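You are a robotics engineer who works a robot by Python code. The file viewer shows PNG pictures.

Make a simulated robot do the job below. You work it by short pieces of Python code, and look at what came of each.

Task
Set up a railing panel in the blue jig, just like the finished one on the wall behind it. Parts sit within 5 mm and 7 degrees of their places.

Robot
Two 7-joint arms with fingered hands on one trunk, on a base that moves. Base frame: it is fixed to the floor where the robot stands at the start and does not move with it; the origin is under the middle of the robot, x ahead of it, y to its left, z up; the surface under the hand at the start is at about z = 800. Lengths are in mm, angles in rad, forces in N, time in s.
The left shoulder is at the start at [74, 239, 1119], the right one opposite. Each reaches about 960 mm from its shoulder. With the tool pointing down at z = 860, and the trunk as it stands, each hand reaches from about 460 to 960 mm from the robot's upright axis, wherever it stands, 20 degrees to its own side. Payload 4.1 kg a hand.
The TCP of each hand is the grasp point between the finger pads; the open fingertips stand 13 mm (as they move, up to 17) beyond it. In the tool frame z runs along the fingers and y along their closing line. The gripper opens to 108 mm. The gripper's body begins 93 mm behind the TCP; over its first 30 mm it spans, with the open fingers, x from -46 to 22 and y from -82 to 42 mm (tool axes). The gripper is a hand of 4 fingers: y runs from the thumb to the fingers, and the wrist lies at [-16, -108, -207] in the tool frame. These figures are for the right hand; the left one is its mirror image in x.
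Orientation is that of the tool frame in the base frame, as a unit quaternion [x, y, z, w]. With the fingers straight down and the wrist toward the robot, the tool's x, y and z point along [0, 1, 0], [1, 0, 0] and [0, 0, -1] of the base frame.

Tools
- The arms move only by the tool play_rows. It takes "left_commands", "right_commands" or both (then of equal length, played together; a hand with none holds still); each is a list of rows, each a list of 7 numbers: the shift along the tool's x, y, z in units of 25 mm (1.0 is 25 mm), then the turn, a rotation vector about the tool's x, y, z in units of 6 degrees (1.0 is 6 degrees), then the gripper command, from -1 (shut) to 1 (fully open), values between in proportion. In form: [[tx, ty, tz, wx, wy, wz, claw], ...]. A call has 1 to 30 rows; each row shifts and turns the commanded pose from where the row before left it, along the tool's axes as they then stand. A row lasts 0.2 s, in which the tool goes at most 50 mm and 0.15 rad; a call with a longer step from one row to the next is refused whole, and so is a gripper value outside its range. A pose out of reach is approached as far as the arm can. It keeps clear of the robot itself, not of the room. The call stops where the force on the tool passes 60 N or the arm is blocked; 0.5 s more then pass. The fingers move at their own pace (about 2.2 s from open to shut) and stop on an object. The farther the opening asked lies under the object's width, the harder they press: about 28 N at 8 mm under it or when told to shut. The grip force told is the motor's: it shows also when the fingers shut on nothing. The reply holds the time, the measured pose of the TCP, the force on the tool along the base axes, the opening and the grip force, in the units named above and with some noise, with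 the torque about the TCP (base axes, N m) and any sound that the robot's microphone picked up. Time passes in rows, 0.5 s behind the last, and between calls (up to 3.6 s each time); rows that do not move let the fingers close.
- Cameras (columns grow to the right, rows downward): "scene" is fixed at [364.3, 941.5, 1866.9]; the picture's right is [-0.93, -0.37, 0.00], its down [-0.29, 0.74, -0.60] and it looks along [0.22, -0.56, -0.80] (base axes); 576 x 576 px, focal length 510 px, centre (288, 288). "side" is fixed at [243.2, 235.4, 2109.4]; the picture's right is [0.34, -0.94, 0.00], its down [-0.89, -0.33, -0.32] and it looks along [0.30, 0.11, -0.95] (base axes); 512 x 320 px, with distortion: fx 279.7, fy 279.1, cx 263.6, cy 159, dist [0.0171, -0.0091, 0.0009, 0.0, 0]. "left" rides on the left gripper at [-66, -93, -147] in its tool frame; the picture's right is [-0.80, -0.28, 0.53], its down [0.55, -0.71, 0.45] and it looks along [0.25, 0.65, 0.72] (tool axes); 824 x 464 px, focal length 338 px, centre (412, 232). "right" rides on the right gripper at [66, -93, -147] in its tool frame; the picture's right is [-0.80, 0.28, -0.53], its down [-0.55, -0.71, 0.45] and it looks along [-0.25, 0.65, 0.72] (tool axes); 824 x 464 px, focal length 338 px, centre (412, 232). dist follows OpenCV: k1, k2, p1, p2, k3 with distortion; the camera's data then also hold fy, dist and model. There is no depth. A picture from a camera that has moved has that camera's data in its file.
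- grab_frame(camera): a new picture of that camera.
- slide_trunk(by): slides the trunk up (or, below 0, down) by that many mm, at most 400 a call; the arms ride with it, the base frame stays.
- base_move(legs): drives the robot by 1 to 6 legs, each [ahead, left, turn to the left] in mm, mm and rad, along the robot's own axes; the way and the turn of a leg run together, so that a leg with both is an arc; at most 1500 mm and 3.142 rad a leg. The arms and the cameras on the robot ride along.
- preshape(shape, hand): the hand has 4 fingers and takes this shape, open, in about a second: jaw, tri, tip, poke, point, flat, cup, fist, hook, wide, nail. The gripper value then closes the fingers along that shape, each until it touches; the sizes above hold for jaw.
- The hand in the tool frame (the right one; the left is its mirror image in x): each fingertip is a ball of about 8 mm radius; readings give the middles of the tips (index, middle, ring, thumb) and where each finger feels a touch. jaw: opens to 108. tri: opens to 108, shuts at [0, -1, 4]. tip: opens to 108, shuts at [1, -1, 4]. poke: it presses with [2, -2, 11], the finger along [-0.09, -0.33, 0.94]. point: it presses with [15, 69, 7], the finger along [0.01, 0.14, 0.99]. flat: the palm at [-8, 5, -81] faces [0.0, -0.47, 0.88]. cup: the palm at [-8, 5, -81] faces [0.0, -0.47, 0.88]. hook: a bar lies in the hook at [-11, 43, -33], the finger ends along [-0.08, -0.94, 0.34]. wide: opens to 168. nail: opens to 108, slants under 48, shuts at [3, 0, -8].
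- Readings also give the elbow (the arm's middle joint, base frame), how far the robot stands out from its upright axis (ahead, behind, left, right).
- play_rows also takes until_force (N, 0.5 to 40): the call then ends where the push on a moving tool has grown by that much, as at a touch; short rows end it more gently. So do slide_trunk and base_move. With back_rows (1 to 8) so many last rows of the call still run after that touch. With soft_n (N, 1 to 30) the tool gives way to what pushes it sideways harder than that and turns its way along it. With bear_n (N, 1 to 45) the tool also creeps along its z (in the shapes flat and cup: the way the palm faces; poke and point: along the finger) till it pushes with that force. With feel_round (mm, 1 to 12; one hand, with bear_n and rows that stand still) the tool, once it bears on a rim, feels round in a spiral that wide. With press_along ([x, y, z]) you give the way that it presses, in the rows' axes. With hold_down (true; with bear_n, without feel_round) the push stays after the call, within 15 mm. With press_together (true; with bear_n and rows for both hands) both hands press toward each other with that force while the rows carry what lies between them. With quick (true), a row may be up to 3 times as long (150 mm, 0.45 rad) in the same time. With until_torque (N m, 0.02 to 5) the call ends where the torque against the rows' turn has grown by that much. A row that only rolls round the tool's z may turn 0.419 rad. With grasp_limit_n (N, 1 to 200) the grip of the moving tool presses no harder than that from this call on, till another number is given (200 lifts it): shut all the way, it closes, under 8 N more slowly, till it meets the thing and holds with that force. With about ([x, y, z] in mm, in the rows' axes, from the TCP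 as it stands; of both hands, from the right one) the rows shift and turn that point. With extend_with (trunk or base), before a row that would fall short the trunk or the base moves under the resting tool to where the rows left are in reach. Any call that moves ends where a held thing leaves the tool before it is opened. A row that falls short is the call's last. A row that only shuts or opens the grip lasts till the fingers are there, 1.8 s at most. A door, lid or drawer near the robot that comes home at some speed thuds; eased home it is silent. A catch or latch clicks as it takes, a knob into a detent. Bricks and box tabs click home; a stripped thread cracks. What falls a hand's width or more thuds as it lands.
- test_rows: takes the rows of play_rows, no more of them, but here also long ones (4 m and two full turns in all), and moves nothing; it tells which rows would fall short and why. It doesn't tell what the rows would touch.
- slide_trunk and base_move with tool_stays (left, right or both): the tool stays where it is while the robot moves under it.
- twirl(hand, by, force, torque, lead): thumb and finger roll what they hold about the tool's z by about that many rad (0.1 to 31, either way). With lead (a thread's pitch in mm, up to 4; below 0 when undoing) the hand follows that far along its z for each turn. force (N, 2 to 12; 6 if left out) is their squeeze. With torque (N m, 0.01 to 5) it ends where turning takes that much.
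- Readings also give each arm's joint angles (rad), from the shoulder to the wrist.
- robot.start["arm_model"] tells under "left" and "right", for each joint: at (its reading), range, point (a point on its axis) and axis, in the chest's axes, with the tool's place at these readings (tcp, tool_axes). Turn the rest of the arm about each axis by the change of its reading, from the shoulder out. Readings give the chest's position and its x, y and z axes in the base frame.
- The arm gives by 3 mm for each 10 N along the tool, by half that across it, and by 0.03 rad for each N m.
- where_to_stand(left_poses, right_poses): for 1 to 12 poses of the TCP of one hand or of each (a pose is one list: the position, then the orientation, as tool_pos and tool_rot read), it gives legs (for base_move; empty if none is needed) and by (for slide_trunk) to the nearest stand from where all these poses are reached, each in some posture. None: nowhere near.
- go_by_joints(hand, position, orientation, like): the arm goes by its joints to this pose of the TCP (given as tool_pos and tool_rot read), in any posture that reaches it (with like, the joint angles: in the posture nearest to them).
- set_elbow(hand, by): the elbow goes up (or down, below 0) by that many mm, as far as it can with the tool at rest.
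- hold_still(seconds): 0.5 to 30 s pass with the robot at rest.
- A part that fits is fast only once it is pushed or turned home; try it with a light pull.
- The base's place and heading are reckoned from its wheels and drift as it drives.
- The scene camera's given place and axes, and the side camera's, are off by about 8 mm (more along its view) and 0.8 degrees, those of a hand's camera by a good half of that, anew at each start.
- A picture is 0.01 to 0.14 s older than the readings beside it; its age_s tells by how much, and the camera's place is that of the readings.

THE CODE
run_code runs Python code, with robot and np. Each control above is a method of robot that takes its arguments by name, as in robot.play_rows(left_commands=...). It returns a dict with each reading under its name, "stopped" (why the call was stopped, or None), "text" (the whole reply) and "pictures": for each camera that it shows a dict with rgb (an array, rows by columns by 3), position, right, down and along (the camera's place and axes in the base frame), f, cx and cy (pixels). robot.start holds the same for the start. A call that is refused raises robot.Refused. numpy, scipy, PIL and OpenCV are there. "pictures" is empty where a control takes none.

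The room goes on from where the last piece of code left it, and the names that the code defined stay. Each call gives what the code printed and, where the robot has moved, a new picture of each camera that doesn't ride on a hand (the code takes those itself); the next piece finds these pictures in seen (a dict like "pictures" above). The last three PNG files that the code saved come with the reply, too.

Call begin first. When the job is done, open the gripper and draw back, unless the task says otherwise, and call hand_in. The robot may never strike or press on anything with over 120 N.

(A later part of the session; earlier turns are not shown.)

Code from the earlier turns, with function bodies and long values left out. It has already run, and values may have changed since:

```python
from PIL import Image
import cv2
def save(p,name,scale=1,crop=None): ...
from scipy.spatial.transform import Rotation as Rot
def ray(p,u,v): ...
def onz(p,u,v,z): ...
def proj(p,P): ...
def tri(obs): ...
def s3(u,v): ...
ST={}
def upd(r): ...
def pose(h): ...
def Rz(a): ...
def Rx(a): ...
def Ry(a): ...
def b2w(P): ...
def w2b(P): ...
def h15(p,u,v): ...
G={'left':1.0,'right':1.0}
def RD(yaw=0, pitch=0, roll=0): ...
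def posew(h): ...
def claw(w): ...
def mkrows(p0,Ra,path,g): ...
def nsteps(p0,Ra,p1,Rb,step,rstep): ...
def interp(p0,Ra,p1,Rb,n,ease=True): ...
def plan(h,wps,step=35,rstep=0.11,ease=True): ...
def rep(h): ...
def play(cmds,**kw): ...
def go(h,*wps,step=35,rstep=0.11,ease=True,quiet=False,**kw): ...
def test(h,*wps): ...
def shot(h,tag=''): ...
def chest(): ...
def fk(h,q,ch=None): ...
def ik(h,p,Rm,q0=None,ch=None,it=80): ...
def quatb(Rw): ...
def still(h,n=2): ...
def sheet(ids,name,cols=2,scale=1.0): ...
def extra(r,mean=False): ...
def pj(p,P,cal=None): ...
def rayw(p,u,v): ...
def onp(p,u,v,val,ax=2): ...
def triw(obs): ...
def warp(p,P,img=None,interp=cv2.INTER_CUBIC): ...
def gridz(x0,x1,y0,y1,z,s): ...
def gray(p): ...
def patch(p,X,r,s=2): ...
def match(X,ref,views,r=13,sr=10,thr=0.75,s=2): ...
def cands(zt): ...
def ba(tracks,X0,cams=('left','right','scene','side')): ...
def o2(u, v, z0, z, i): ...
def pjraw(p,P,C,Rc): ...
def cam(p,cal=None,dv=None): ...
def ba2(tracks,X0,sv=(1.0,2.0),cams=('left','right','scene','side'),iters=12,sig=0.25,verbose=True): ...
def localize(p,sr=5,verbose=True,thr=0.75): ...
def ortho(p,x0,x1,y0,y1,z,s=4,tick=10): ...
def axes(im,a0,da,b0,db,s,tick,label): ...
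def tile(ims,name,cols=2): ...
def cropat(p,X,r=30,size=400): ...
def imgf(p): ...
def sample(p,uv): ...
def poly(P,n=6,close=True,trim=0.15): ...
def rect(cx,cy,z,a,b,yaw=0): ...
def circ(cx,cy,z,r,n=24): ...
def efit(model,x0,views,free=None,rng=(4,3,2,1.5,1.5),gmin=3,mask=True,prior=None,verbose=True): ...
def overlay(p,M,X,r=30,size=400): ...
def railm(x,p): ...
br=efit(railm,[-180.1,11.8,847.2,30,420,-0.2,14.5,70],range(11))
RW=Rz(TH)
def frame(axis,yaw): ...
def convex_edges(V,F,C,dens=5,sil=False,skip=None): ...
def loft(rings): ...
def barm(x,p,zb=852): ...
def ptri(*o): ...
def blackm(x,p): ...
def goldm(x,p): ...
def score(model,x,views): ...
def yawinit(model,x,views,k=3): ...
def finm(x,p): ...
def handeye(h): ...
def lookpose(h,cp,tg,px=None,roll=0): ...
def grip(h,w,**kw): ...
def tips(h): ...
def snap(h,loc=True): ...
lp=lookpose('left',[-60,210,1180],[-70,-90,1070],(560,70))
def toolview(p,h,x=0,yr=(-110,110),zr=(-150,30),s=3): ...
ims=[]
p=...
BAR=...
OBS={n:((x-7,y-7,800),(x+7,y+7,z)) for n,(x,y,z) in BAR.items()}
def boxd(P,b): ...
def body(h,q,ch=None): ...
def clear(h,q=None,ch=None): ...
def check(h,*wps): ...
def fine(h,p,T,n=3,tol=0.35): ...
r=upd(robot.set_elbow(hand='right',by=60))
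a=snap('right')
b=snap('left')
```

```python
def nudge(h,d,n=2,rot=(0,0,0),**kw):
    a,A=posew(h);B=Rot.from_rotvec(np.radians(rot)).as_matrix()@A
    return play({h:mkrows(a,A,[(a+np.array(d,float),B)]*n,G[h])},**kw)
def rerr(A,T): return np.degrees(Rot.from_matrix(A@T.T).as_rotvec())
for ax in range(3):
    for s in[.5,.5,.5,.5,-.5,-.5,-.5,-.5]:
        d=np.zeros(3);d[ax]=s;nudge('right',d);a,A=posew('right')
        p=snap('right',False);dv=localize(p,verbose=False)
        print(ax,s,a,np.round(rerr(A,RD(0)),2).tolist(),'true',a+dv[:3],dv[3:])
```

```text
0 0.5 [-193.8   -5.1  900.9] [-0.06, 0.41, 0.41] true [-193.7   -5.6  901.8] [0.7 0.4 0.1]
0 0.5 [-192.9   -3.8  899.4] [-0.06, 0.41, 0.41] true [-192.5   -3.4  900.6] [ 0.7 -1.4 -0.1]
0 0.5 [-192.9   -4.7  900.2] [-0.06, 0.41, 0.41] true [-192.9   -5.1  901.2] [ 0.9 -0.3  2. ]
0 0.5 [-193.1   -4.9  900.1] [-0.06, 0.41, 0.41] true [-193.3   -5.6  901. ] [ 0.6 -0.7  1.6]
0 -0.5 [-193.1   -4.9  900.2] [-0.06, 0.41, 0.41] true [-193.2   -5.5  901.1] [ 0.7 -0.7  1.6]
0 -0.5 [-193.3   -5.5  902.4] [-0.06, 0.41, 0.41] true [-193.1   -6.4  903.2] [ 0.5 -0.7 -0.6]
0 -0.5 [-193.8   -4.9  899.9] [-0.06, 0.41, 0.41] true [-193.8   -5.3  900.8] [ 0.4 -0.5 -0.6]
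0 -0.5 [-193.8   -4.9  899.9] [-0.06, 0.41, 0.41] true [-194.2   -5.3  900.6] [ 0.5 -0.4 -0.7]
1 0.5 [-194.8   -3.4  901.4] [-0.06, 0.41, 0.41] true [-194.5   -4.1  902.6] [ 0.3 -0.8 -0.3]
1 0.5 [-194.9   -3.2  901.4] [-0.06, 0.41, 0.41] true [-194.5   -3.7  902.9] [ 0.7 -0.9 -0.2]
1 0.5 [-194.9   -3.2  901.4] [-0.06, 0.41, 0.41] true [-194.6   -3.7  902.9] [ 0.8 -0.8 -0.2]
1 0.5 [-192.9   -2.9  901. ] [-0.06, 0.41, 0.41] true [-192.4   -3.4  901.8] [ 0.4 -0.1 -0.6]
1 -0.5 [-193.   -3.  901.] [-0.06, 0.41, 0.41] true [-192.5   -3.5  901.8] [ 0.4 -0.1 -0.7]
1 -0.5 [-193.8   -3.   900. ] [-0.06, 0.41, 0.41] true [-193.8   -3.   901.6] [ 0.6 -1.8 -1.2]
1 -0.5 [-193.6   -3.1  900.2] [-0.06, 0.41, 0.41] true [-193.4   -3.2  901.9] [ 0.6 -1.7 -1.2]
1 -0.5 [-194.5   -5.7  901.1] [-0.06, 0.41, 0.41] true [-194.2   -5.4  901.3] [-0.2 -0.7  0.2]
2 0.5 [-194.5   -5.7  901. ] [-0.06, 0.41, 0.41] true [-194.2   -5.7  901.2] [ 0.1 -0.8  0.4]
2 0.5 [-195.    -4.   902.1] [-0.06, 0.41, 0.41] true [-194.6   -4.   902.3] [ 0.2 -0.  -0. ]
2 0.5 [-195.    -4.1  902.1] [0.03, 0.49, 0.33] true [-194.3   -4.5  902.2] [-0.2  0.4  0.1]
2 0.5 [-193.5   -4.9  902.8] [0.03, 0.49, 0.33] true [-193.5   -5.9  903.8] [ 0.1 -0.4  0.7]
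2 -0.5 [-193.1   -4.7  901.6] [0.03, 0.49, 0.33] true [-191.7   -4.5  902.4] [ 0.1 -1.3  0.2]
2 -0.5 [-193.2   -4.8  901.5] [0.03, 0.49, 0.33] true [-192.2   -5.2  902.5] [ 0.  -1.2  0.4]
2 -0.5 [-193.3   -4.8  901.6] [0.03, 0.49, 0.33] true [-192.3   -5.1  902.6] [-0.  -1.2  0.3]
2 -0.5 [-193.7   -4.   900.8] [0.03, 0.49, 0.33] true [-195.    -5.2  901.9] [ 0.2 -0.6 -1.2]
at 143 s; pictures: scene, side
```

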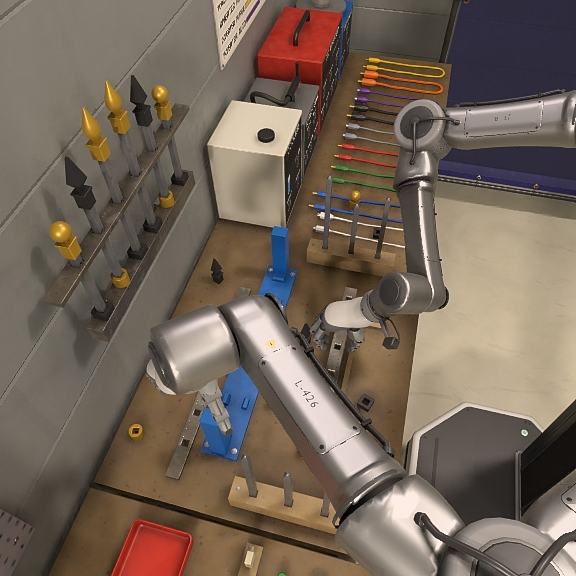

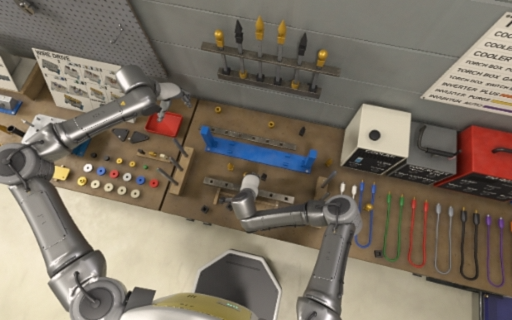

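```python
q0=np.array(ST['right_joint angles'])
def lg(t):
    a,A=posew('right');print(t,a,np.round(rerr(A,RD(0)),2).tolist(),np.round((np.array(ST['right_joint angles'])-q0)*1000).astype(int).tolist(),np.array(ST['chest position']))
for i in range(3): still('right');lg('still')
for i in range(12): nudge('right',[0,0,.5]);lg('z+.5')
for i in range(5):
    nudge('right',[0,0,20],3);lg('up');nudge('right',[0,0,-20],3);lg('down')
for i in range(6): nudge('right',[0,0,0],rot=(0,-0.15,0));lg('ry')
```

```text
still [-193.8   -4.   900.9] [0.03, 0.49, 0.33] [0, 0, 0, 0, 0, 0, 0] [ -38.9  298.1 1361.6]
still [-193.8   -4.1  900.9] [0.03, 0.49, 0.33] [0, 0, 0, 0, 0, 0, 0] [ -38.9  298.1 1361.6]
still [-193.8   -4.1  900.9] [0.03, 0.49, 0.33] [0, 0, 0, 0, 0, 0, 0] [ -38.9  298.2 1361.6]
z+.5 [-193.8   -4.   900.9] [0.03, 0.49, 0.33] [0, 0, 0, 0, 0, 0, 0] [ -38.9  298.2 1361.6]
z+.5 [-194.5   -4.6  901.3] [0.03, 0.49, 0.33] [2, 2, 0, 4, 2, -2, -1] [ -38.9  298.1 1361.6]
z+.5 [-194.2   -4.4  902.8] [0.03, 0.49, 0.33] [2, 4, 0, 6, 0, -3, -1] [ -38.9  298.1 1361.6]
z+.5 [-194.1   -4.4  902.7] [0.03, 0.49, 0.33] [2, 4, 0, 6, 0, -3, -1] [ -38.9  298.2 1361.6]
z+.5 [-194.4   -4.2  902. ] [0.03, 0.49, 0.33] [2, 2, 2, 7, 3, -5, -1] [ -38.9  298.1 1361.6]
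z+.5 [-194.4   -4.1  902. ] [0.03, 0.49, 0.33] [2, 2, 2, 7, 3, -5, -1] [ -38.9  298.1 1361.6]
z+.5 [-195.2   -5.3  905. ] [0.1, 0.4, 0.33] [3, 5, 3, 13, 3, -7, -1] [ -38.9  298.2 1361.6]
z+.5 [-195.    -5.4  904.9] [-0.06, 0.41, 0.25] [3, 5, 3, 11, 3, -7, -1] [ -38.9  298.2 1361.6]
z+.5 [-194.2   -5.6  905.5] [-0.06, 0.41, 0.41] [5, 7, 5, 14, 5, -9, -3] [ -38.9  298.2 1361.6]
z+.5 [-195.7   -5.   905.3] [-0.06, 0.41, 0.41] [3, 5, 5, 16, 5, -10, -1] [ -39.   298.2 1361.6]
z+.5 [-194.4   -4.9  907.5] [0.1, 0.4, 0.33] [5, 5, 7, 16, 7, -12, -3] [ -38.9  298.1 1361.6]
z+.5 [-194.5   -4.9  907.5] [0.1, 0.4, 0.33] [5, 5, 7, 16, 7, -12, -3] [ -38.9  298.1 1361.6]
up [-194.    -5.   927.2] [0.1, 0.4, 0.33] [38, 23, 17, 60, 38, -31, 0] [ -38.9  299.2 1362.2]
down [-193.3   -5.2  907.8] [0.03, 0.49, 0.49] [5, 5, 5, 13, 7, -9, -3] [ -38.6  299.1 1362.3]
up [-193.2   -3.6  926.6] [-0.06, 0.41, 0.33] [26, 23, 30, 54, 33, -35, -15] [ -38.6  299.2 1362.2]
down [-195.1   -4.8  906.1] [-0.06, 0.41, 0.33] [9, 4, 2, 11, 7, -5, 0] [ -38.5  299.2 1362. ]
up [-193.4   -4.8  925.6] [-0.06, 0.41, 0.33] [28, 21, 28, 53, 35, -33, -12] [ -38.6  299.2 1362. ]
down [-193.4   -4.2  905.2] [-0.06, 0.41, 0.33] [3, 2, 3, 2, 5, -2, -5] [ -38.4  299.9 1364.4]
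up [-192.7   -5.3  926.9] [-0.06, 0.41, 0.33] [24, 21, 28, 51, 29, -31, -15] [ -38.7  299.8 1364.4]
down [-194.5   -6.1  905. ] [-0.06, 0.41, 0.33] [3, 7, 2, 14, 3, -7, 0] [ -40.5  298.  1361.3]
up [-193.5   -4.9  927.3] [-0.06, 0.41, 0.33] [28, 23, 30, 56, 33, -35, -14] [ -40.5  298.1 1361.3]
down [-193.8   -4.6  906.4] [-0.06, 0.41, 0.33] [9, 5, 2, 11, 7, -5, -1] [ -40.4  298.  1361.1]
ry [-193.7   -4.5  906.6] [-0.06, 0.41, 0.33] [9, 5, 3, 11, 7, -5, -1] [ -40.6  298.1 1361.1]
ry [-193.5   -5.3  906.7] [0.0, 0.0, 0.33] [5, 5, 0, 14, -4, -10, 4] [ -40.6  298.1 1361.1]
ry [-193.4   -5.1  906.7] [0.0, 0.0, 0.33] [5, 5, 0, 14, -4, -10, 4] [ -40.6  298.1 1361.1]
ry [-193.5   -5.1  906.7] [0.0, 0.0, 0.33] [5, 5, 0, 14, -4, -10, 4] [ -40.6  298.  1361.1]
ry [-194.9   -4.   906.6] [-0.28, -0.55, 0.33] [5, 0, -4, 13, -9, -21, 6] [ -40.6  298.  1361.1]
ry [-194.8   -4.1  906.5] [-0.28, -0.55, 0.33] [5, 0, -4, 13, -9, -22, 6] [ -40.6  298.  1361.1]
at 161 s; pictures: scene, side
```

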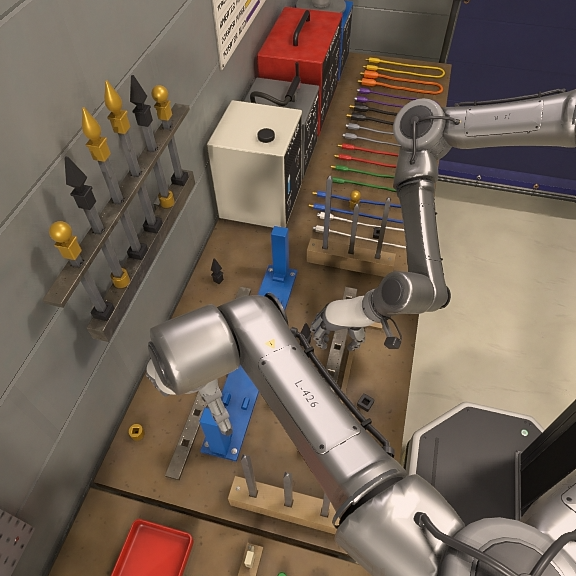

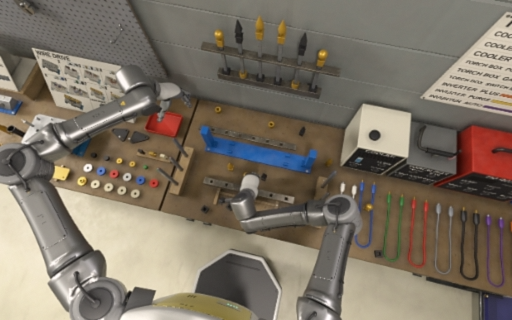

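```python
CMD={h:list(posew(h)) for h in G};PV={h:4. for h in G}
def resync(h,v=4.): CMD[h]=list(posew(h));PV[h]=v
def kf(h,dist):
    a,A=posew(h);PV[h]+=0.03+(0.003*dist)**2;k=PV[h]/(PV[h]+1);PV[h]*=1-k
    p,T=CMD[h];CMD[h]=[p+k*(a-p),Rot.from_rotvec(max(k,.3)*Rot.from_matrix(A@T.T).as_rotvec()).as_matrix()@T]
def plan(h,wps,step=35,rstep=0.11,ease=True):
    p,Rm=CMD[h];p0,Ra=p,Rm;path=[]
    for q,Q in wps:
        q=p if q is None else np.array(q,float);Q=Rm if Q is None else Q
        path+=interp(p,Rm,q,Q,nsteps(p,Rm,q,Q,step,rstep),ease);p,Rm=q,Q
    return p0,Ra,path
def rep(h):
    p,T=posew(h);yaw=np.degrees(np.arctan2(T[1,1],T[0,1]))
    print(h,p,'yaw %.2f'%yaw,'zax',np.round(np.degrees(T[:2,2]),2).tolist(),'F',np.array(ST[h+'_wrist_force'])@RW,'w',ST[h+'_width'],'gf',ST[h+'_finger_force'],'clr',clear(h)[0])
def go(h,*wps,step=35,rstep=0.11,ease=True,quiet=False,free=True,hold=1,**kw):
    p0,Ra,path=plan(h,wps,step,rstep,ease);path=path+[path[-1]]*(hold if 'until_force' not in kw else 0)
    r=play({h:mkrows(p0,Ra,path,G[h])},**kw)
    e=np.linalg.norm(posew(h)[0]-path[-1][0]);CMD[h]=list(path[-1])
    if r['stopped'] or e>8 or any(k in kw for k in('bear_n','soft_n')): resync(h)
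    elif free and np.linalg.norm(path[-1][0]-p0)+10*(len(wps)>1)>1.5: kf(h,np.linalg.norm(path[-1][0]-p0))
    if not quiet: rep(h)
    if (r['stopped'] or e>8) and not any(k in kw for k in('until_force','bear_n','soft_n')): raise RuntimeError('go stopped/short %s %.1f'%(r['stopped'],e))
    return r
def settle(h,p,T,tol=0.4,n=8,off=(0,0,0),up=3,quiet=False):
    p=np.array(p,float);off=np.array(off,float)
    for i in range(n):
        go(h,(p+[0,0,up+np.random.rand()*2],T),(p+[0,0,np.random.rand()*.6-.3],T),quiet=True);a,A=posew(h);e=a+A@off-p-T@off
        if np.linalg.norm(e[:2])<tol and np.abs(rerr(A,T)).max()<0.35 and i>0: break
    if not quiet: print('settle n',i+1,'e',np.round(e,2).tolist(),end=' ');rep(h)
    return e
def force(h,s=0.6):
    r=upd(robot.hold_still(seconds=s));k=h+'_mean force';F=np.array(r.get(k,r[h+'_wrist_force']))@RW
    return F,np.array(r[h+'_ft_torque'])@RW
def touch(h): return {k:v for k,v in ST.items() if k.startswith(h) and 'touch' in k}
def trunk(by):
    r=upd(robot.slide_trunk(by=by));[resync(h) for h in G];print('trunk',ST['trunk travel left (down, up)'],r['stopped'])
def elbow(h,by):
    r=upd(robot.set_elbow(hand=h,by=by));extra(r);resync(h,2)
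go('right',([-192.3,-5,880],RD(0)));settle('right',[-192.3,-5,868],RD(0))
r=go('right',([-192.3,-5,840],RD(0)),step=6,until_force=4);settle('right',[-192.0,-5,840],RD(0),tol=.7)
a=snap('right');b=snap('left');save(a,'a.png',1.5);tile([cropat(b,[-170,0,850],70,600),cropat(shot('scene'),[-170,0,850],70,600)],'b.png')
```

```text
right [-192.7   -3.9  879.9] yaw 0.00 zax [-0.15, 0.17] F [-0.5 -0.  -0.3] w 42.3 gf 0.1 clr (76, 'fore', 'Rmid')
settle n 3 e [-0.07, 0.04, 1.2] right [-192.4   -5.   869.2] yaw -0.07 zax [0.26, 0.23] F [-0.4  0.2 -0.5] w 42.3 gf 0.0 clr (69, 'fore', 'Rmid')
right [-191.9   -4.6  840.6] yaw -0.16 zax [0.17, 0.15] F [-0.5  0.2  0.1] w 42.3 gf 0.0 clr (60, 'fore', 'Rmid')
settle n 8 e [-0.1, -0.19, -1.0] right [-192.1   -5.2  839. ] yaw 0.00 zax [0.17, 0.15] F [-0.2 -0.6  0.3] w 42.3 gf 0.1 clr (60, 'fore', 'Rmid')
loc 55 right 13 med 0.13 dv [-0.   0.1  1.4  0.6 -1.2  0.6]
loc 56 left 48 med 0.16 dv [ 0.3 -0.4 -0.1 -0.3  0.8 -0.9]
at 173 s; pictures: scene, side, a.png, b.png
```

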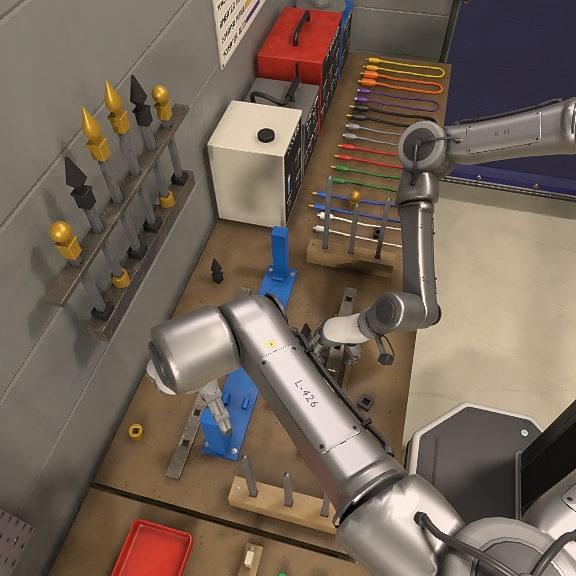

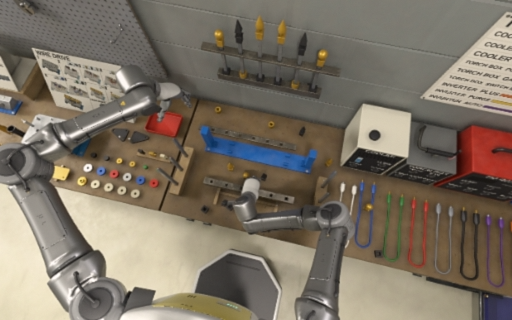

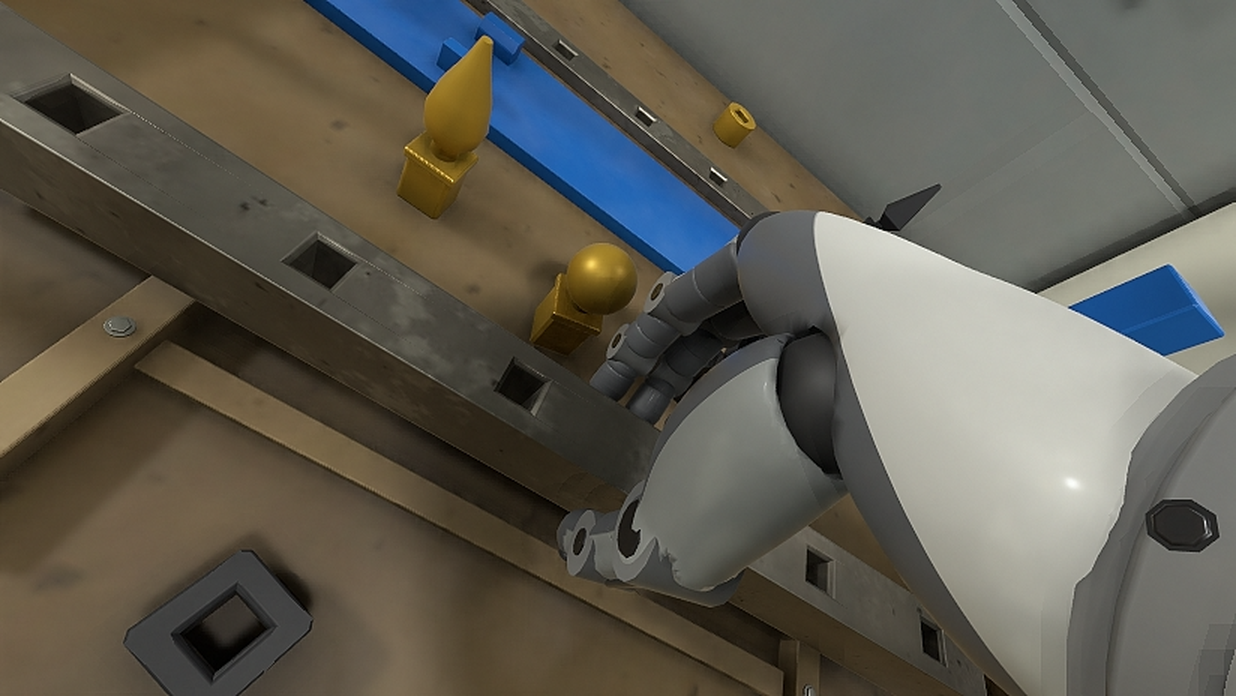

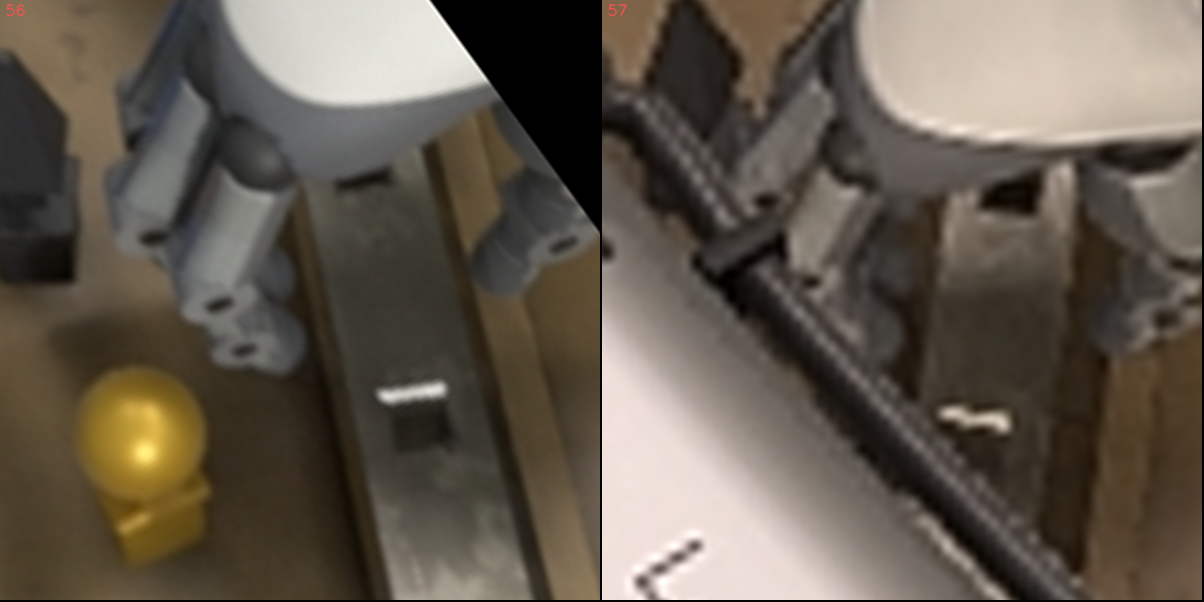

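```python
F0,T0=force('right')
r=grip('right',18);still('right',3);print(r['text']);rep('right')
a=snap('right');b=snap('left')
b1=efit(railm,br,[a,b],free=[0,1,5],rng=(6,4,3,2,1.5))
go('right',(CMD['right'][0]+[0,0,10],None),step=3,free=False);F,T=force('right');print(F-F0,T-T0,ST['right_fingertips'],touch('right'))
a=snap('right');b=snap('left');save(a,'a.png',1.5);save(b,'b.png',1.5)
```

```text
>> right_touch: [[7.9, 14.6, 3.4], [-9.9, 15.2, 3.9], [-27.5, 14.9, -0.3], [-1.1, -15.9, 3.3]]
  >> right_touch: [[8.4, 15.3, 3.7], [-9.1, 14.4, 5.1], [-26.7, 15.1, 0.6], [-1.4, -14.9, 2.8]]
time_s: 175.1
left_tool_pos: [602.1, 697.9, 1180.8]
left_tool_rot: [0.828, 0.546, -0.072, -0.107]
left_wrist_force: [-0.5, -0.2, 0.2]
left_mean force: [0.0, -0.2, -0.06]
left_ft_torque: [-0.02, 0.01, -0.01]
left_width: 107.9
left_finger_force: 0.0
left_shape: jaw
left_fingertips: [[-8.3, 61.5, 4.4], [10.2, 61.9, 4.4], [28.2, 62.2, -0.1], [7.0, -60.8, 2.1]]
left_joint angles: [1.401, 1.232, -1.332, 1.712, 1.599, -1.103, 0.272]
left_elbow: [234.2, 854.6, 1431.6]
right_tool_pos: [486.4, 377.4, 839.2]
right_tool_rot: [0.662, 0.749, 0.002, 0.0]
right_wrist_force: [1.0, 0.0, 0.1]
right_mean force: [0.87, -0.22, 0.06]
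right_ft_torque: [0.01, -0.02, 0.12]
right_width: 23.3
right_finger_force: 21.9
right_shape: jaw
right_fingertips: [[7.6, 20.4, 3.8], [-10.0, 20.7, 3.7], [-26.9, 20.4, 0.1], [-0.6, -21.2, 3.2]]
right_touch: [[7.9, 14.6, 3.4], [-9.9, 15.2, 3.9], [-27.5, 14.9, -0.3], [-1.1, -15.9, 3.3]]
right_joint angles: [1.091, 0.414, -1.902, 1.759, 0.272, -1.286, 2.103]
right_elbow: [412.2, 44.1, 1198.6]
right joints allow a turn about the tool's z of: [1.571, -6.283]
trunk travel left (down, up): [-869.0, 71.0]
robot x, y, heading: [-47.4, 297.1, 0.113]
stands out: [779.0, 289.0, 600.0, 375.0]
chest position: [-40.3, 298.2, 1362.0]
chest axes: [[0.9931, 0.1172, -0.0046], [-0.1172, 0.9931, -0.0012], [0.0044, 0.0018, 1.0]]
right [-191.7   -5.2  839.2] yaw 0.17 zax [0.17, 0.15] F [ 0.8 -0.8 -0.8] w 24.6 gf 22.3 clr (60, 'fore', 'Rmid')
loc 58 right 16 med 0.15 dv [-0.1  0.   1.3  1.1 -0.9  0.7]
loc 59 left 46 med 0.17 dv [ 0.2 -0.3 -0.3 -0.4  0.4 -0.8]
[-191.72, 0.35, 847.96, 29.58, 419.54, -0.02, 14.19, 69.84] n 128 mad 0.29
  >> right_touch: [[8.4, 15.3, 4.3], [-8.5, 15.0, 4.5], [-27.2, 15.1, 0.6], [-0.7, -15.1, 2.8]]
right [-191.2   -6.1  849. ] yaw 0.00 zax [0.09, 0.08] F [ 0.3  0.2 -6.1] w 23.8 gf 19.6 clr (62, 'fore', 'Rmid')
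[ 0.  -0.1 -6.8] [-0.  0. -0.] [[7.6, 20.4, 3.8], [-9.1, 20.0, 6.0], [-27.2, 19.7, 0.7], [-1.1, -20.6, 3.1]] {'right_touch': [[7.9, 15.3, 3.3], [-9.3, 14.9, 4.2], [-27.3, 15.4, 2.0], [-0.9, -15.7, 3.4]]}
loc 60 right 9 med 1.01 dv [ 0.1  0.6  1.6  0.9 -1.  -1.4]
loc 61 left 48 med 0.16 dv [ 0.3 -0.3  0.  -0.1  0.6 -0.7]
at 179 s; pictures: scene, side, a.png, b.png
```

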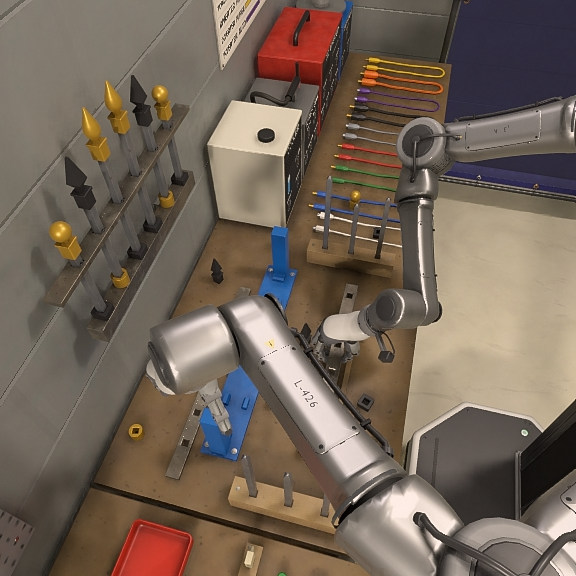

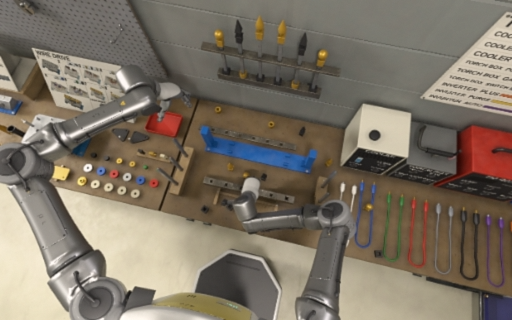

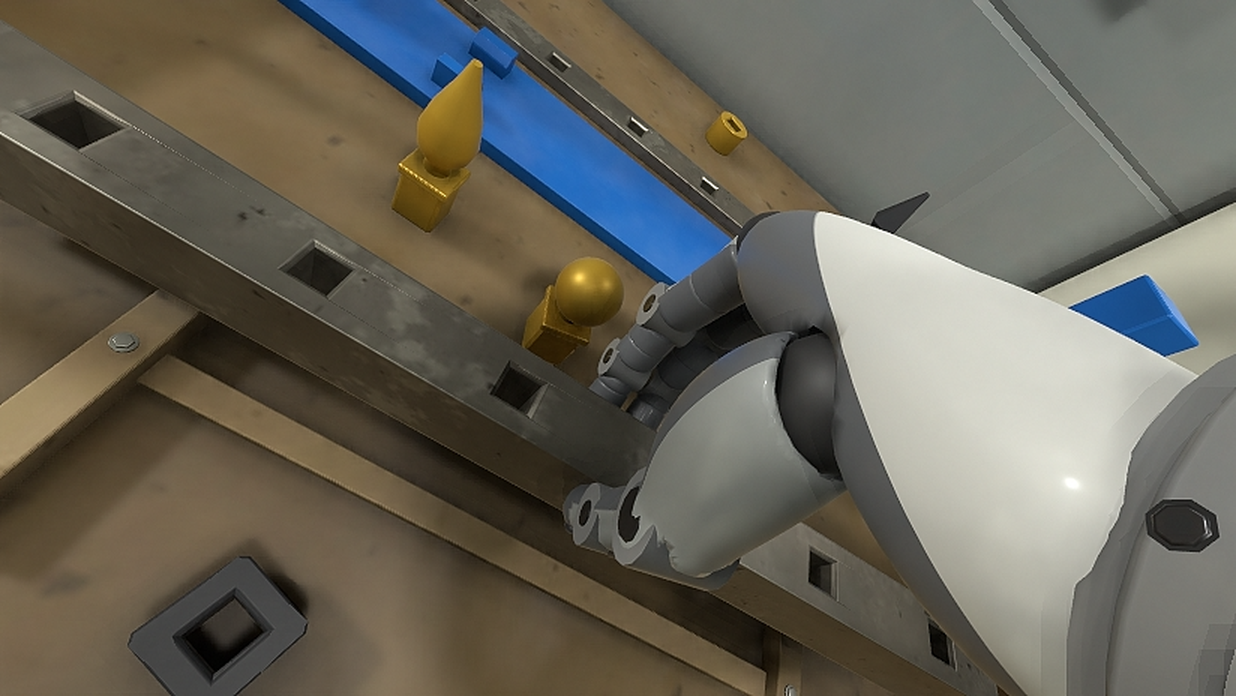

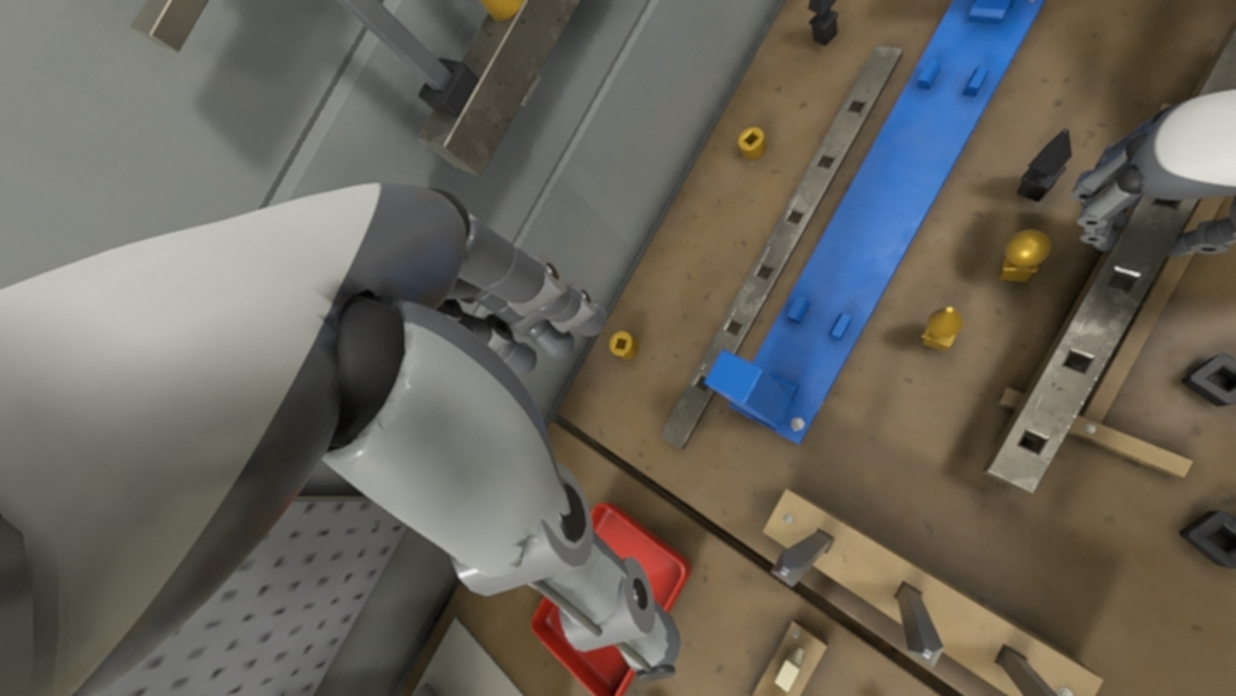

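```python
def Rxyz(r): return Rot.from_rotvec(np.radians(r)).as_matrix()
def rail6(dims,occl=None):
    a,b,hs=dims;M0=railm([0,0,0,a,b,0,hs,69.85],None)
    def m(x,p):
        Q=Rxyz(x[3:6]);M=np.c_[M0[:,:3]@Q.T+x[:3],M0[:,3:]@Q.T,np.ones(len(M0))]
        if occl is not None: M[:,6]=occl(M0,p)
        return M
    return m
BR6=rail6((29.6,419.5,14.2))
def draw(p,M,name=None,scale=1.5):
    im=cv2.resize(p['rgb'],None,fx=scale,fy=scale,interpolation=cv2.INTER_CUBIC)
    for m,(u,v) in zip(M,pj(p,M[:,:3])*scale):
        if (len(m)<7 or m[6]>0) and abs(u)<1e4 and abs(v)<1e4: cv2.circle(im,(int(u),int(v)),1,(255,0,0),-1)
    if name: Image.fromarray(im).save(name)
    return im
def gridinit(model,x,views,spec):
    import itertools
    x=np.array(x,float);best=(-1,None)
    for d in itertools.product(*spec.values()):
        y=x.copy();y[list(spec)]+=d;s=score(model,y,views)
        if s>best[0]: best=(s,y)
    return best[1]
a['dv']=np.array([0,0,1.3,0,0,0]);c=shot('scene')
x=efit(BR6,[-191.2,-0.5,856.5,-3.5,0,0],[a,b,c],rng=(8,5,3,2,1.5));draw(a,BR6(x,a),'a.png');draw(b,BR6(x,b),'b.png')
```

```text
[-192.24, 0.24, 856.7, -1.71, -1.6, -0.19] n 209 mad 0.22
at 179 s; pictures: a.png, b.png
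```

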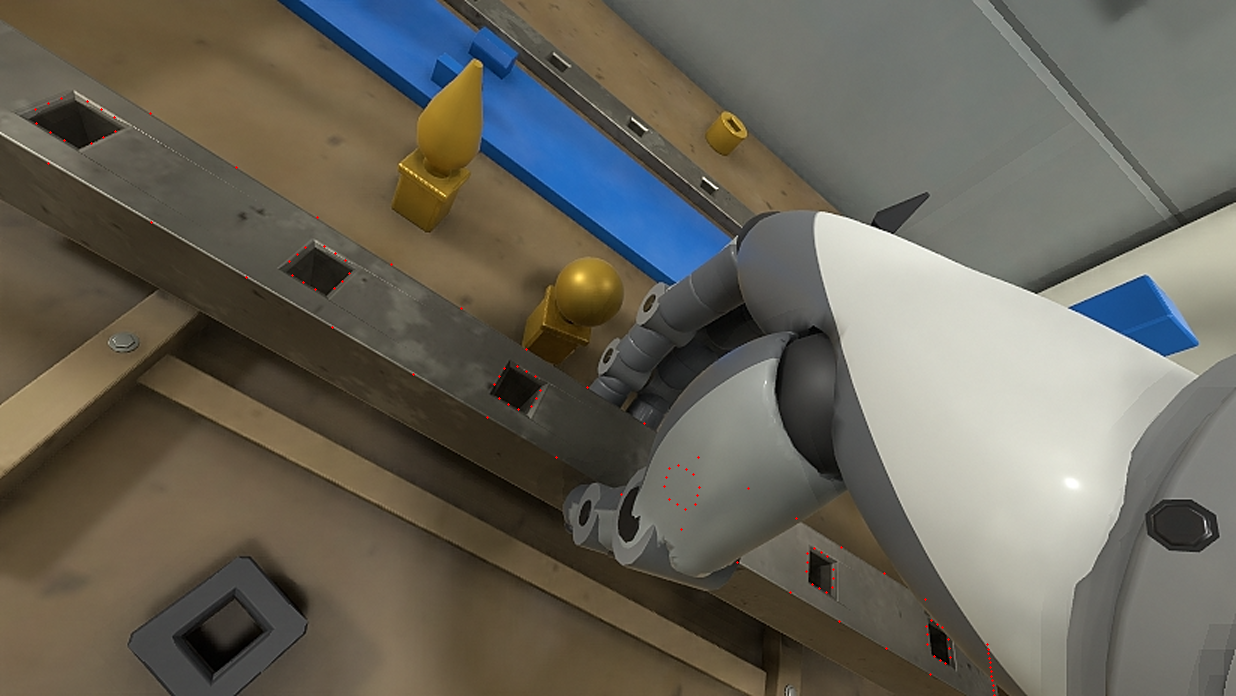

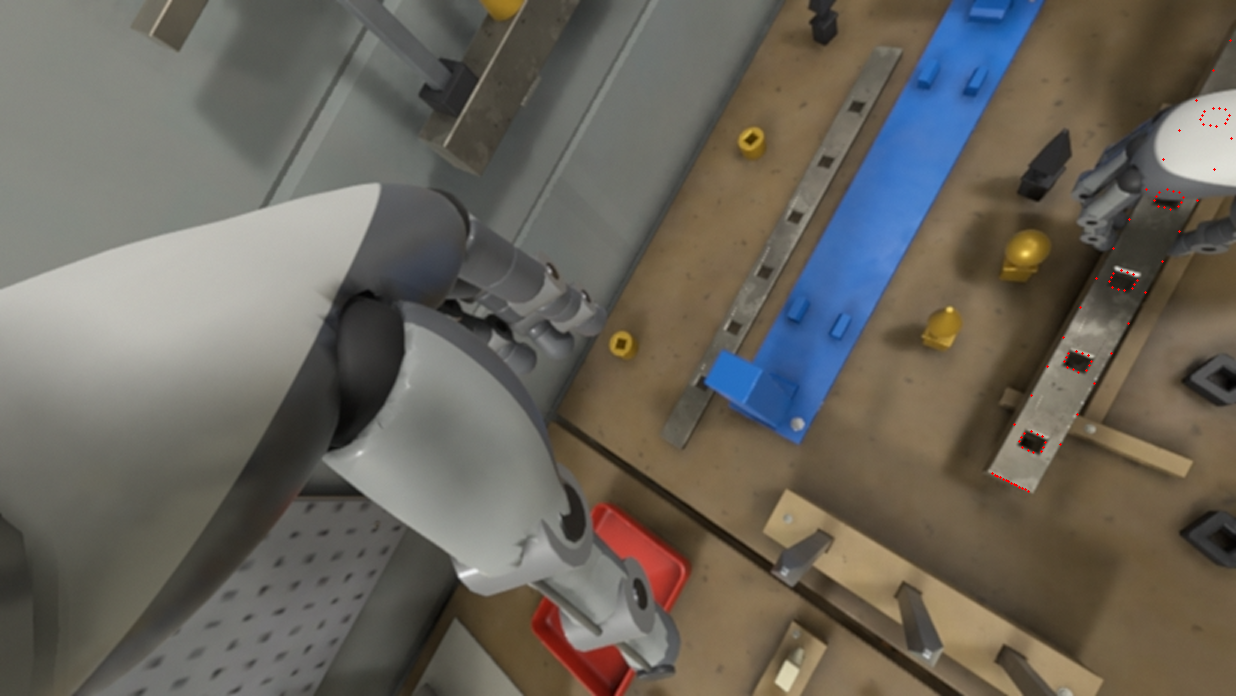

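```python
def inhand(h,x):
    p,T=posew(h);return T.T@(x[:3]-p),T.T@Rxyz(x[3:6])
def predict(h,ih):
    p,T=posew(h);return np.r_[p+T@ih[0],np.degrees(Rot.from_matrix(T@ih[1]).as_rotvec())]
def toolfor(ih,pos,Ro=np.eye(3)):
    T=Ro@ih[1].T;return np.array(pos,float)-T@ih[0],T
def views(*hs):
    out=[]
    for h in hs:
        p=snap(h,False)
        if h in G:
            if localize(p) is None: p['dv']=np.zeros(6)
        out.append(p)
    return out
upd(robot.hold_still(seconds=3));a=snap('right',False);a['dv']=np.array([0,0,1.3,0,0,0]);b,c=views('left','scene')
x=efit(BR6,x,[a,b,c]);ih=inhand('right',x)
if abs(x[3])<2.5:
    p,T=toolfor(ih,[-192,0,965],Rxyz([0,x[4],0]))
    go('right',(p,T),step=12)
    vs=views('right','left','scene');x=efit(BR6,predict('right',ih),vs,rng=(6,4,3,2,1.5));ih=inhand('right',x)
    draw(vs[0],BR6(x,a),'a.png');draw(vs[1],BR6(x,b),'b.png')
```

```text
loc 64 left 48 med 0.19 dv [ 0.2 -0.2 -0.1 -0.3  0.3 -0.9]
[-192.14, 0.16, 856.09, -3.24, -1.12, -1.0] n 201 mad 0.25
at 182 s; pictures: scene, side
```

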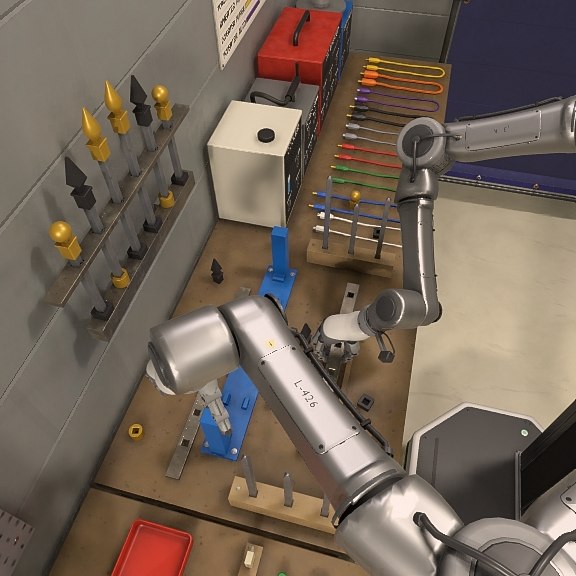

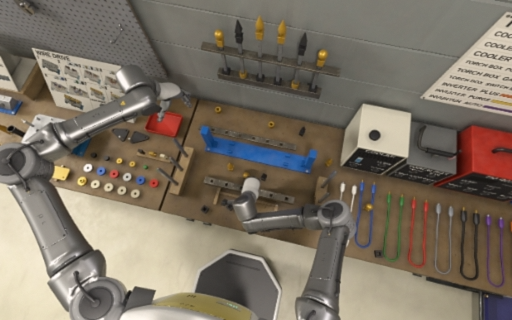

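```python
def extra(r,mean=False):
    known=('time_s','left_','right_','trunk tr','robot x','stands out','chest ','left joints allow','right joints allow')
    ls=[l for l in r['text'].split('\n') if l and not l.startswith(known)]
    if ls: print('  >>',' | '.join(ls))
def upd(r):
    for k in list(ST):
        if 'touch' in k and 'left_tool_pos' in r: del ST[k]
    for k,v in r.items():
        if k not in('pictures','text'): ST[k]=v
    return r
go('right',([-192,-6,853],RD(0)),([-199,-15,852],None),([-199,-15,846],None),step=4,free=False,ease=False)
go('right',([-199,-15,838.5],None),step=2,free=False);print(force('right'))
grip('right',42);still('right',2)
vs=views('right','left','scene');x=efit(BR6,[-199.5,-9,848,0,0,-1],vs,free=[0,1,5],rng=(8,6,4,3,2,1.5))
draw(vs[0],BR6(x,a),'a.png');draw(vs[1],BR6(x,b),'b.png')
```

```text
right [-198.5  -14.5  846.6] yaw 0.00 zax [0.17, 0.15] F [-0.3  0.1 -5.7] w 23.1 gf 18.0 clr (56, 'fore', 'Rmid')
right [-198.   -15.6  838.4] yaw 0.00 zax [0.1, 0.24] F [ 1.6  1.1 -0.1] w 24.2 gf 21.5 clr (55, 'fore', 'Rmid')
(array([ 1.4,  1.2, -1.2]), array([0., 0., 0.]))
localize: few 5
loc 67 left 45 med 0.22 dv [ 0.2 -0.4 -0.1  0.   0.3 -0.7]
[-199.71, -10.71, 848.0, 0.0, 0.0, -0.83] n 193 mad 0.32
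at 189 s; pictures: scene, side, a.png, b.png
```

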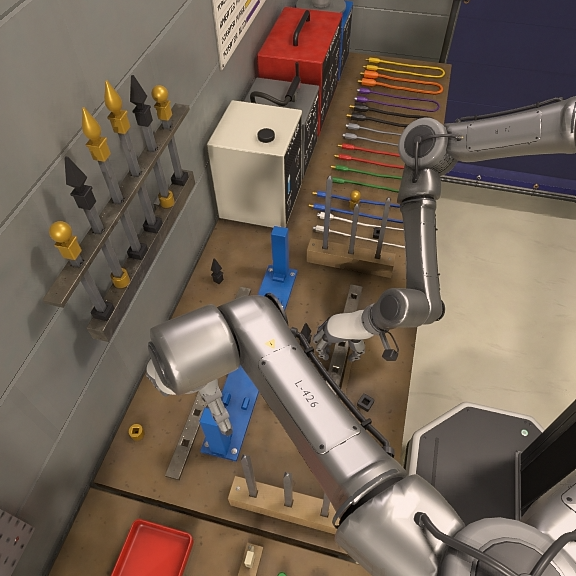

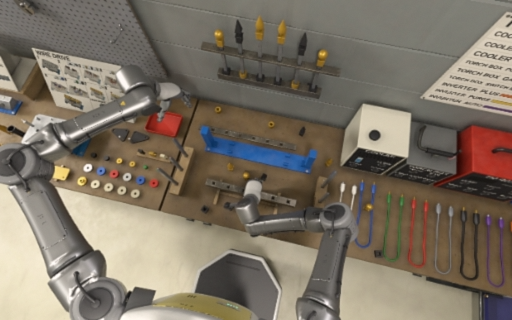

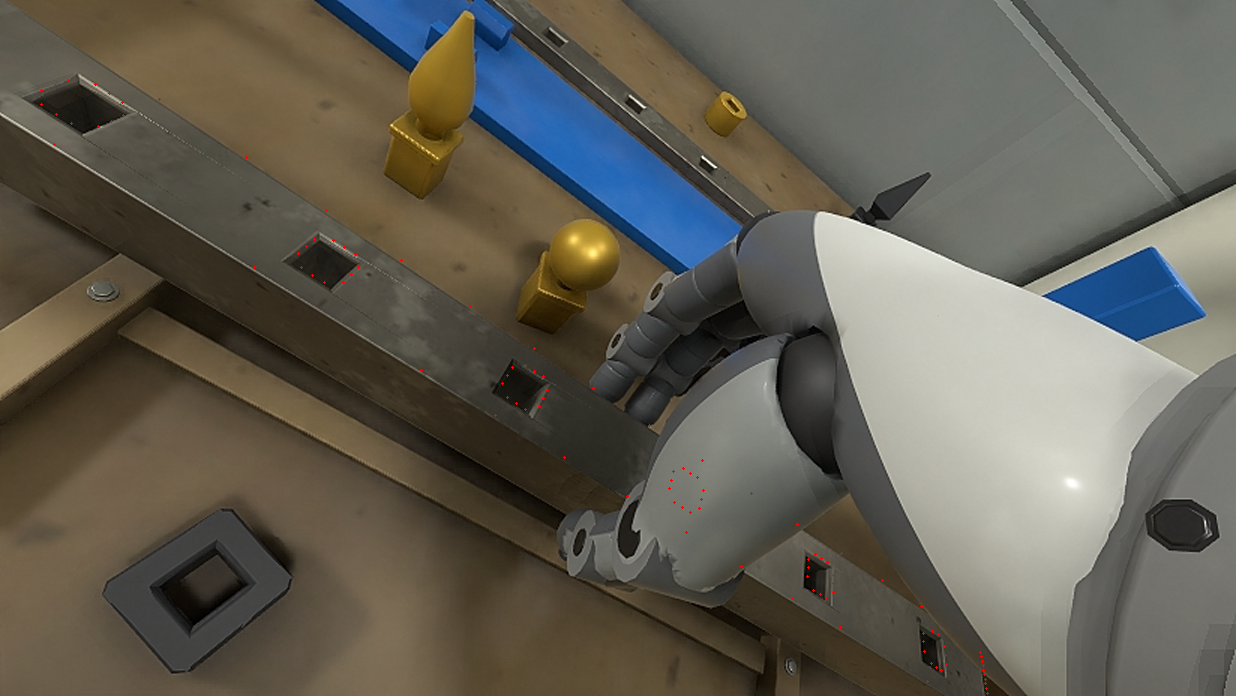

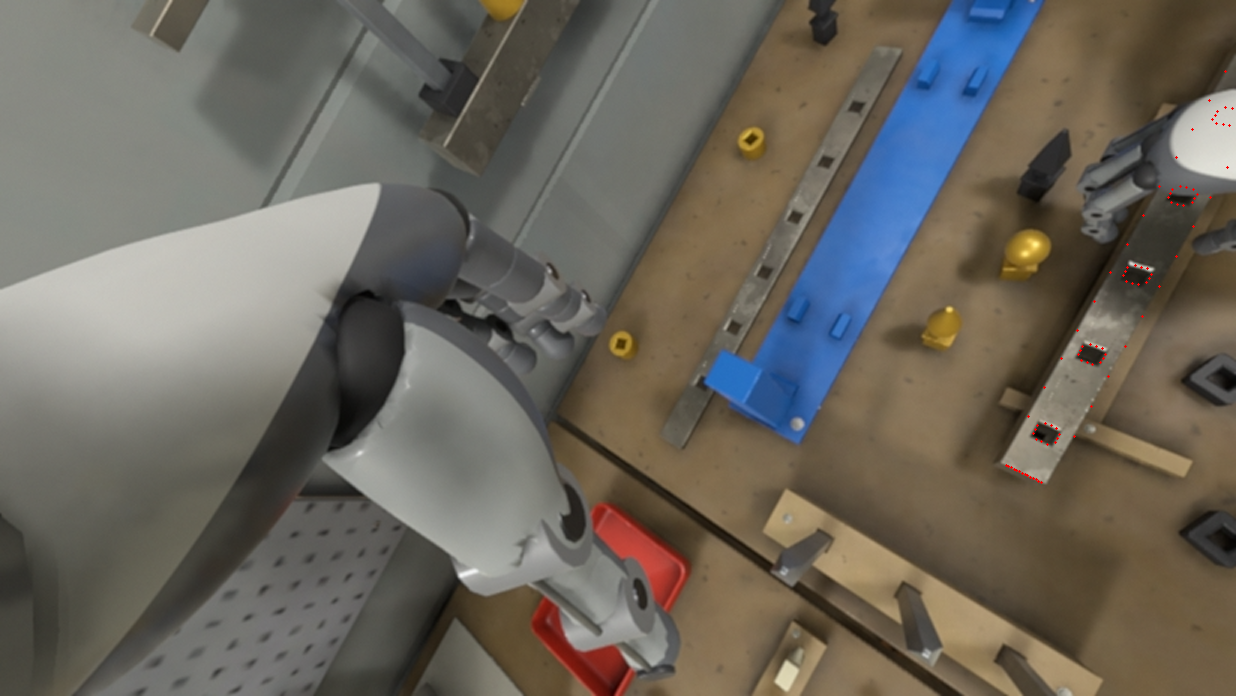

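```python
resync('right');settle('right',[-199.5,-8,840.5],RD(-0.6),tol=.5)
grip('right',0);still('right',3);rep('right');print(ST['right_fingertips'],touch('right'))
go('right',(CMD['right'][0]+[0,0,14],None),step=3,free=False)
x=np.array([-199.5,-10.7,861,0,0,-.8])
for i in range(3):
    a=snap('right',False);a['dv']=np.array([0,0,1.3,0,0,0]);b,c=views('left','scene')
    x=efit(BR6,x,[a,b,c],rng=(6,4,3,2,1.5));print(force('right',2),ST['right_fingertips'])
draw(a,BR6(x,a),'a.png')
```

```text
settle n 8 e [0.17, 0.45, -0.4] right [-199.3   -7.6  840.1] yaw -0.32 zax [0.16, -0.01] F [-0.2 -0.3  0.1] w 42.6 gf 0.2 clr (58, 'fore', 'Rmid')
right [-199.3   -7.9  840. ] yaw -0.32 zax [0.08, -0.09] F [0.1 0.3 0.1] w 23.9 gf 27.8 clr (58, 'fore', 'Rmid')
[[7.3, 20.1, 3.4], [-9.5, 19.2, 3.8], [-28.3, 20.1, -0.2], [-1.0, -19.5, 2.3]] {'right_touch': [[7.4, 16.3, 3.9], [-9.8, 14.7, 3.4], [-28.9, 14.7, 0.6], [-1.0, -14.8, 3.0]]}
right [-199.4   -7.3  854.4] yaw -0.64 zax [0.0, 0.0] F [-0.6 -0.5 -8.1] w 23.7 gf 27.8 clr (64, 'fore', 'Rmid')
loc 70 left 43 med 0.14 dv [ 0.1 -0.4 -0.1 -0.2  0.3 -0.6]
[-199.24, -9.6, 861.46, -0.25, -2.68, -2.2] n 200 mad 0.30
(array([ 0.1, -0.2, -7. ]), array([ 0.,  0., -0.])) [[7.3, 20.1, 3.4], [-9.5, 19.2, 3.8], [-28.3, 20.1, -0.2], [-1.0, -19.5, 2.3]]
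loc 73 left 44 med 0.16 dv [ 0.2 -0.3 -0.1 -0.3  0.3 -0.9]
[-198.77, -10.92, 862.13, -0.13, -1.51, -2.21] n 193 mad 0.23
(array([ 0.2, -0.2, -7. ]), array([0., 0., 0.])) [[7.3, 20.1, 3.4], [-9.5, 19.2, 3.8], [-26.5, 20.3, -0.2], [-1.0, -19.5, 2.3]]
loc 76 left 41 med 0.17 dv [ 0.2 -0.5  0.1  0.1  0.4 -0.6]
[-198.85, -10.92, 862.04, -0.6, -1.4, -2.35] n 198 mad 0.24
(array([-0.1, -0.1, -7. ]), array([-0.,  0.,  0.])) [[7.3, 20.1, 3.4], [-9.1, 19.6, 4.1], [-26.5, 20.3, -0.2], [-1.0, -19.5, 2.3]]
at 206 s; pictures: scene, side, a.png
```

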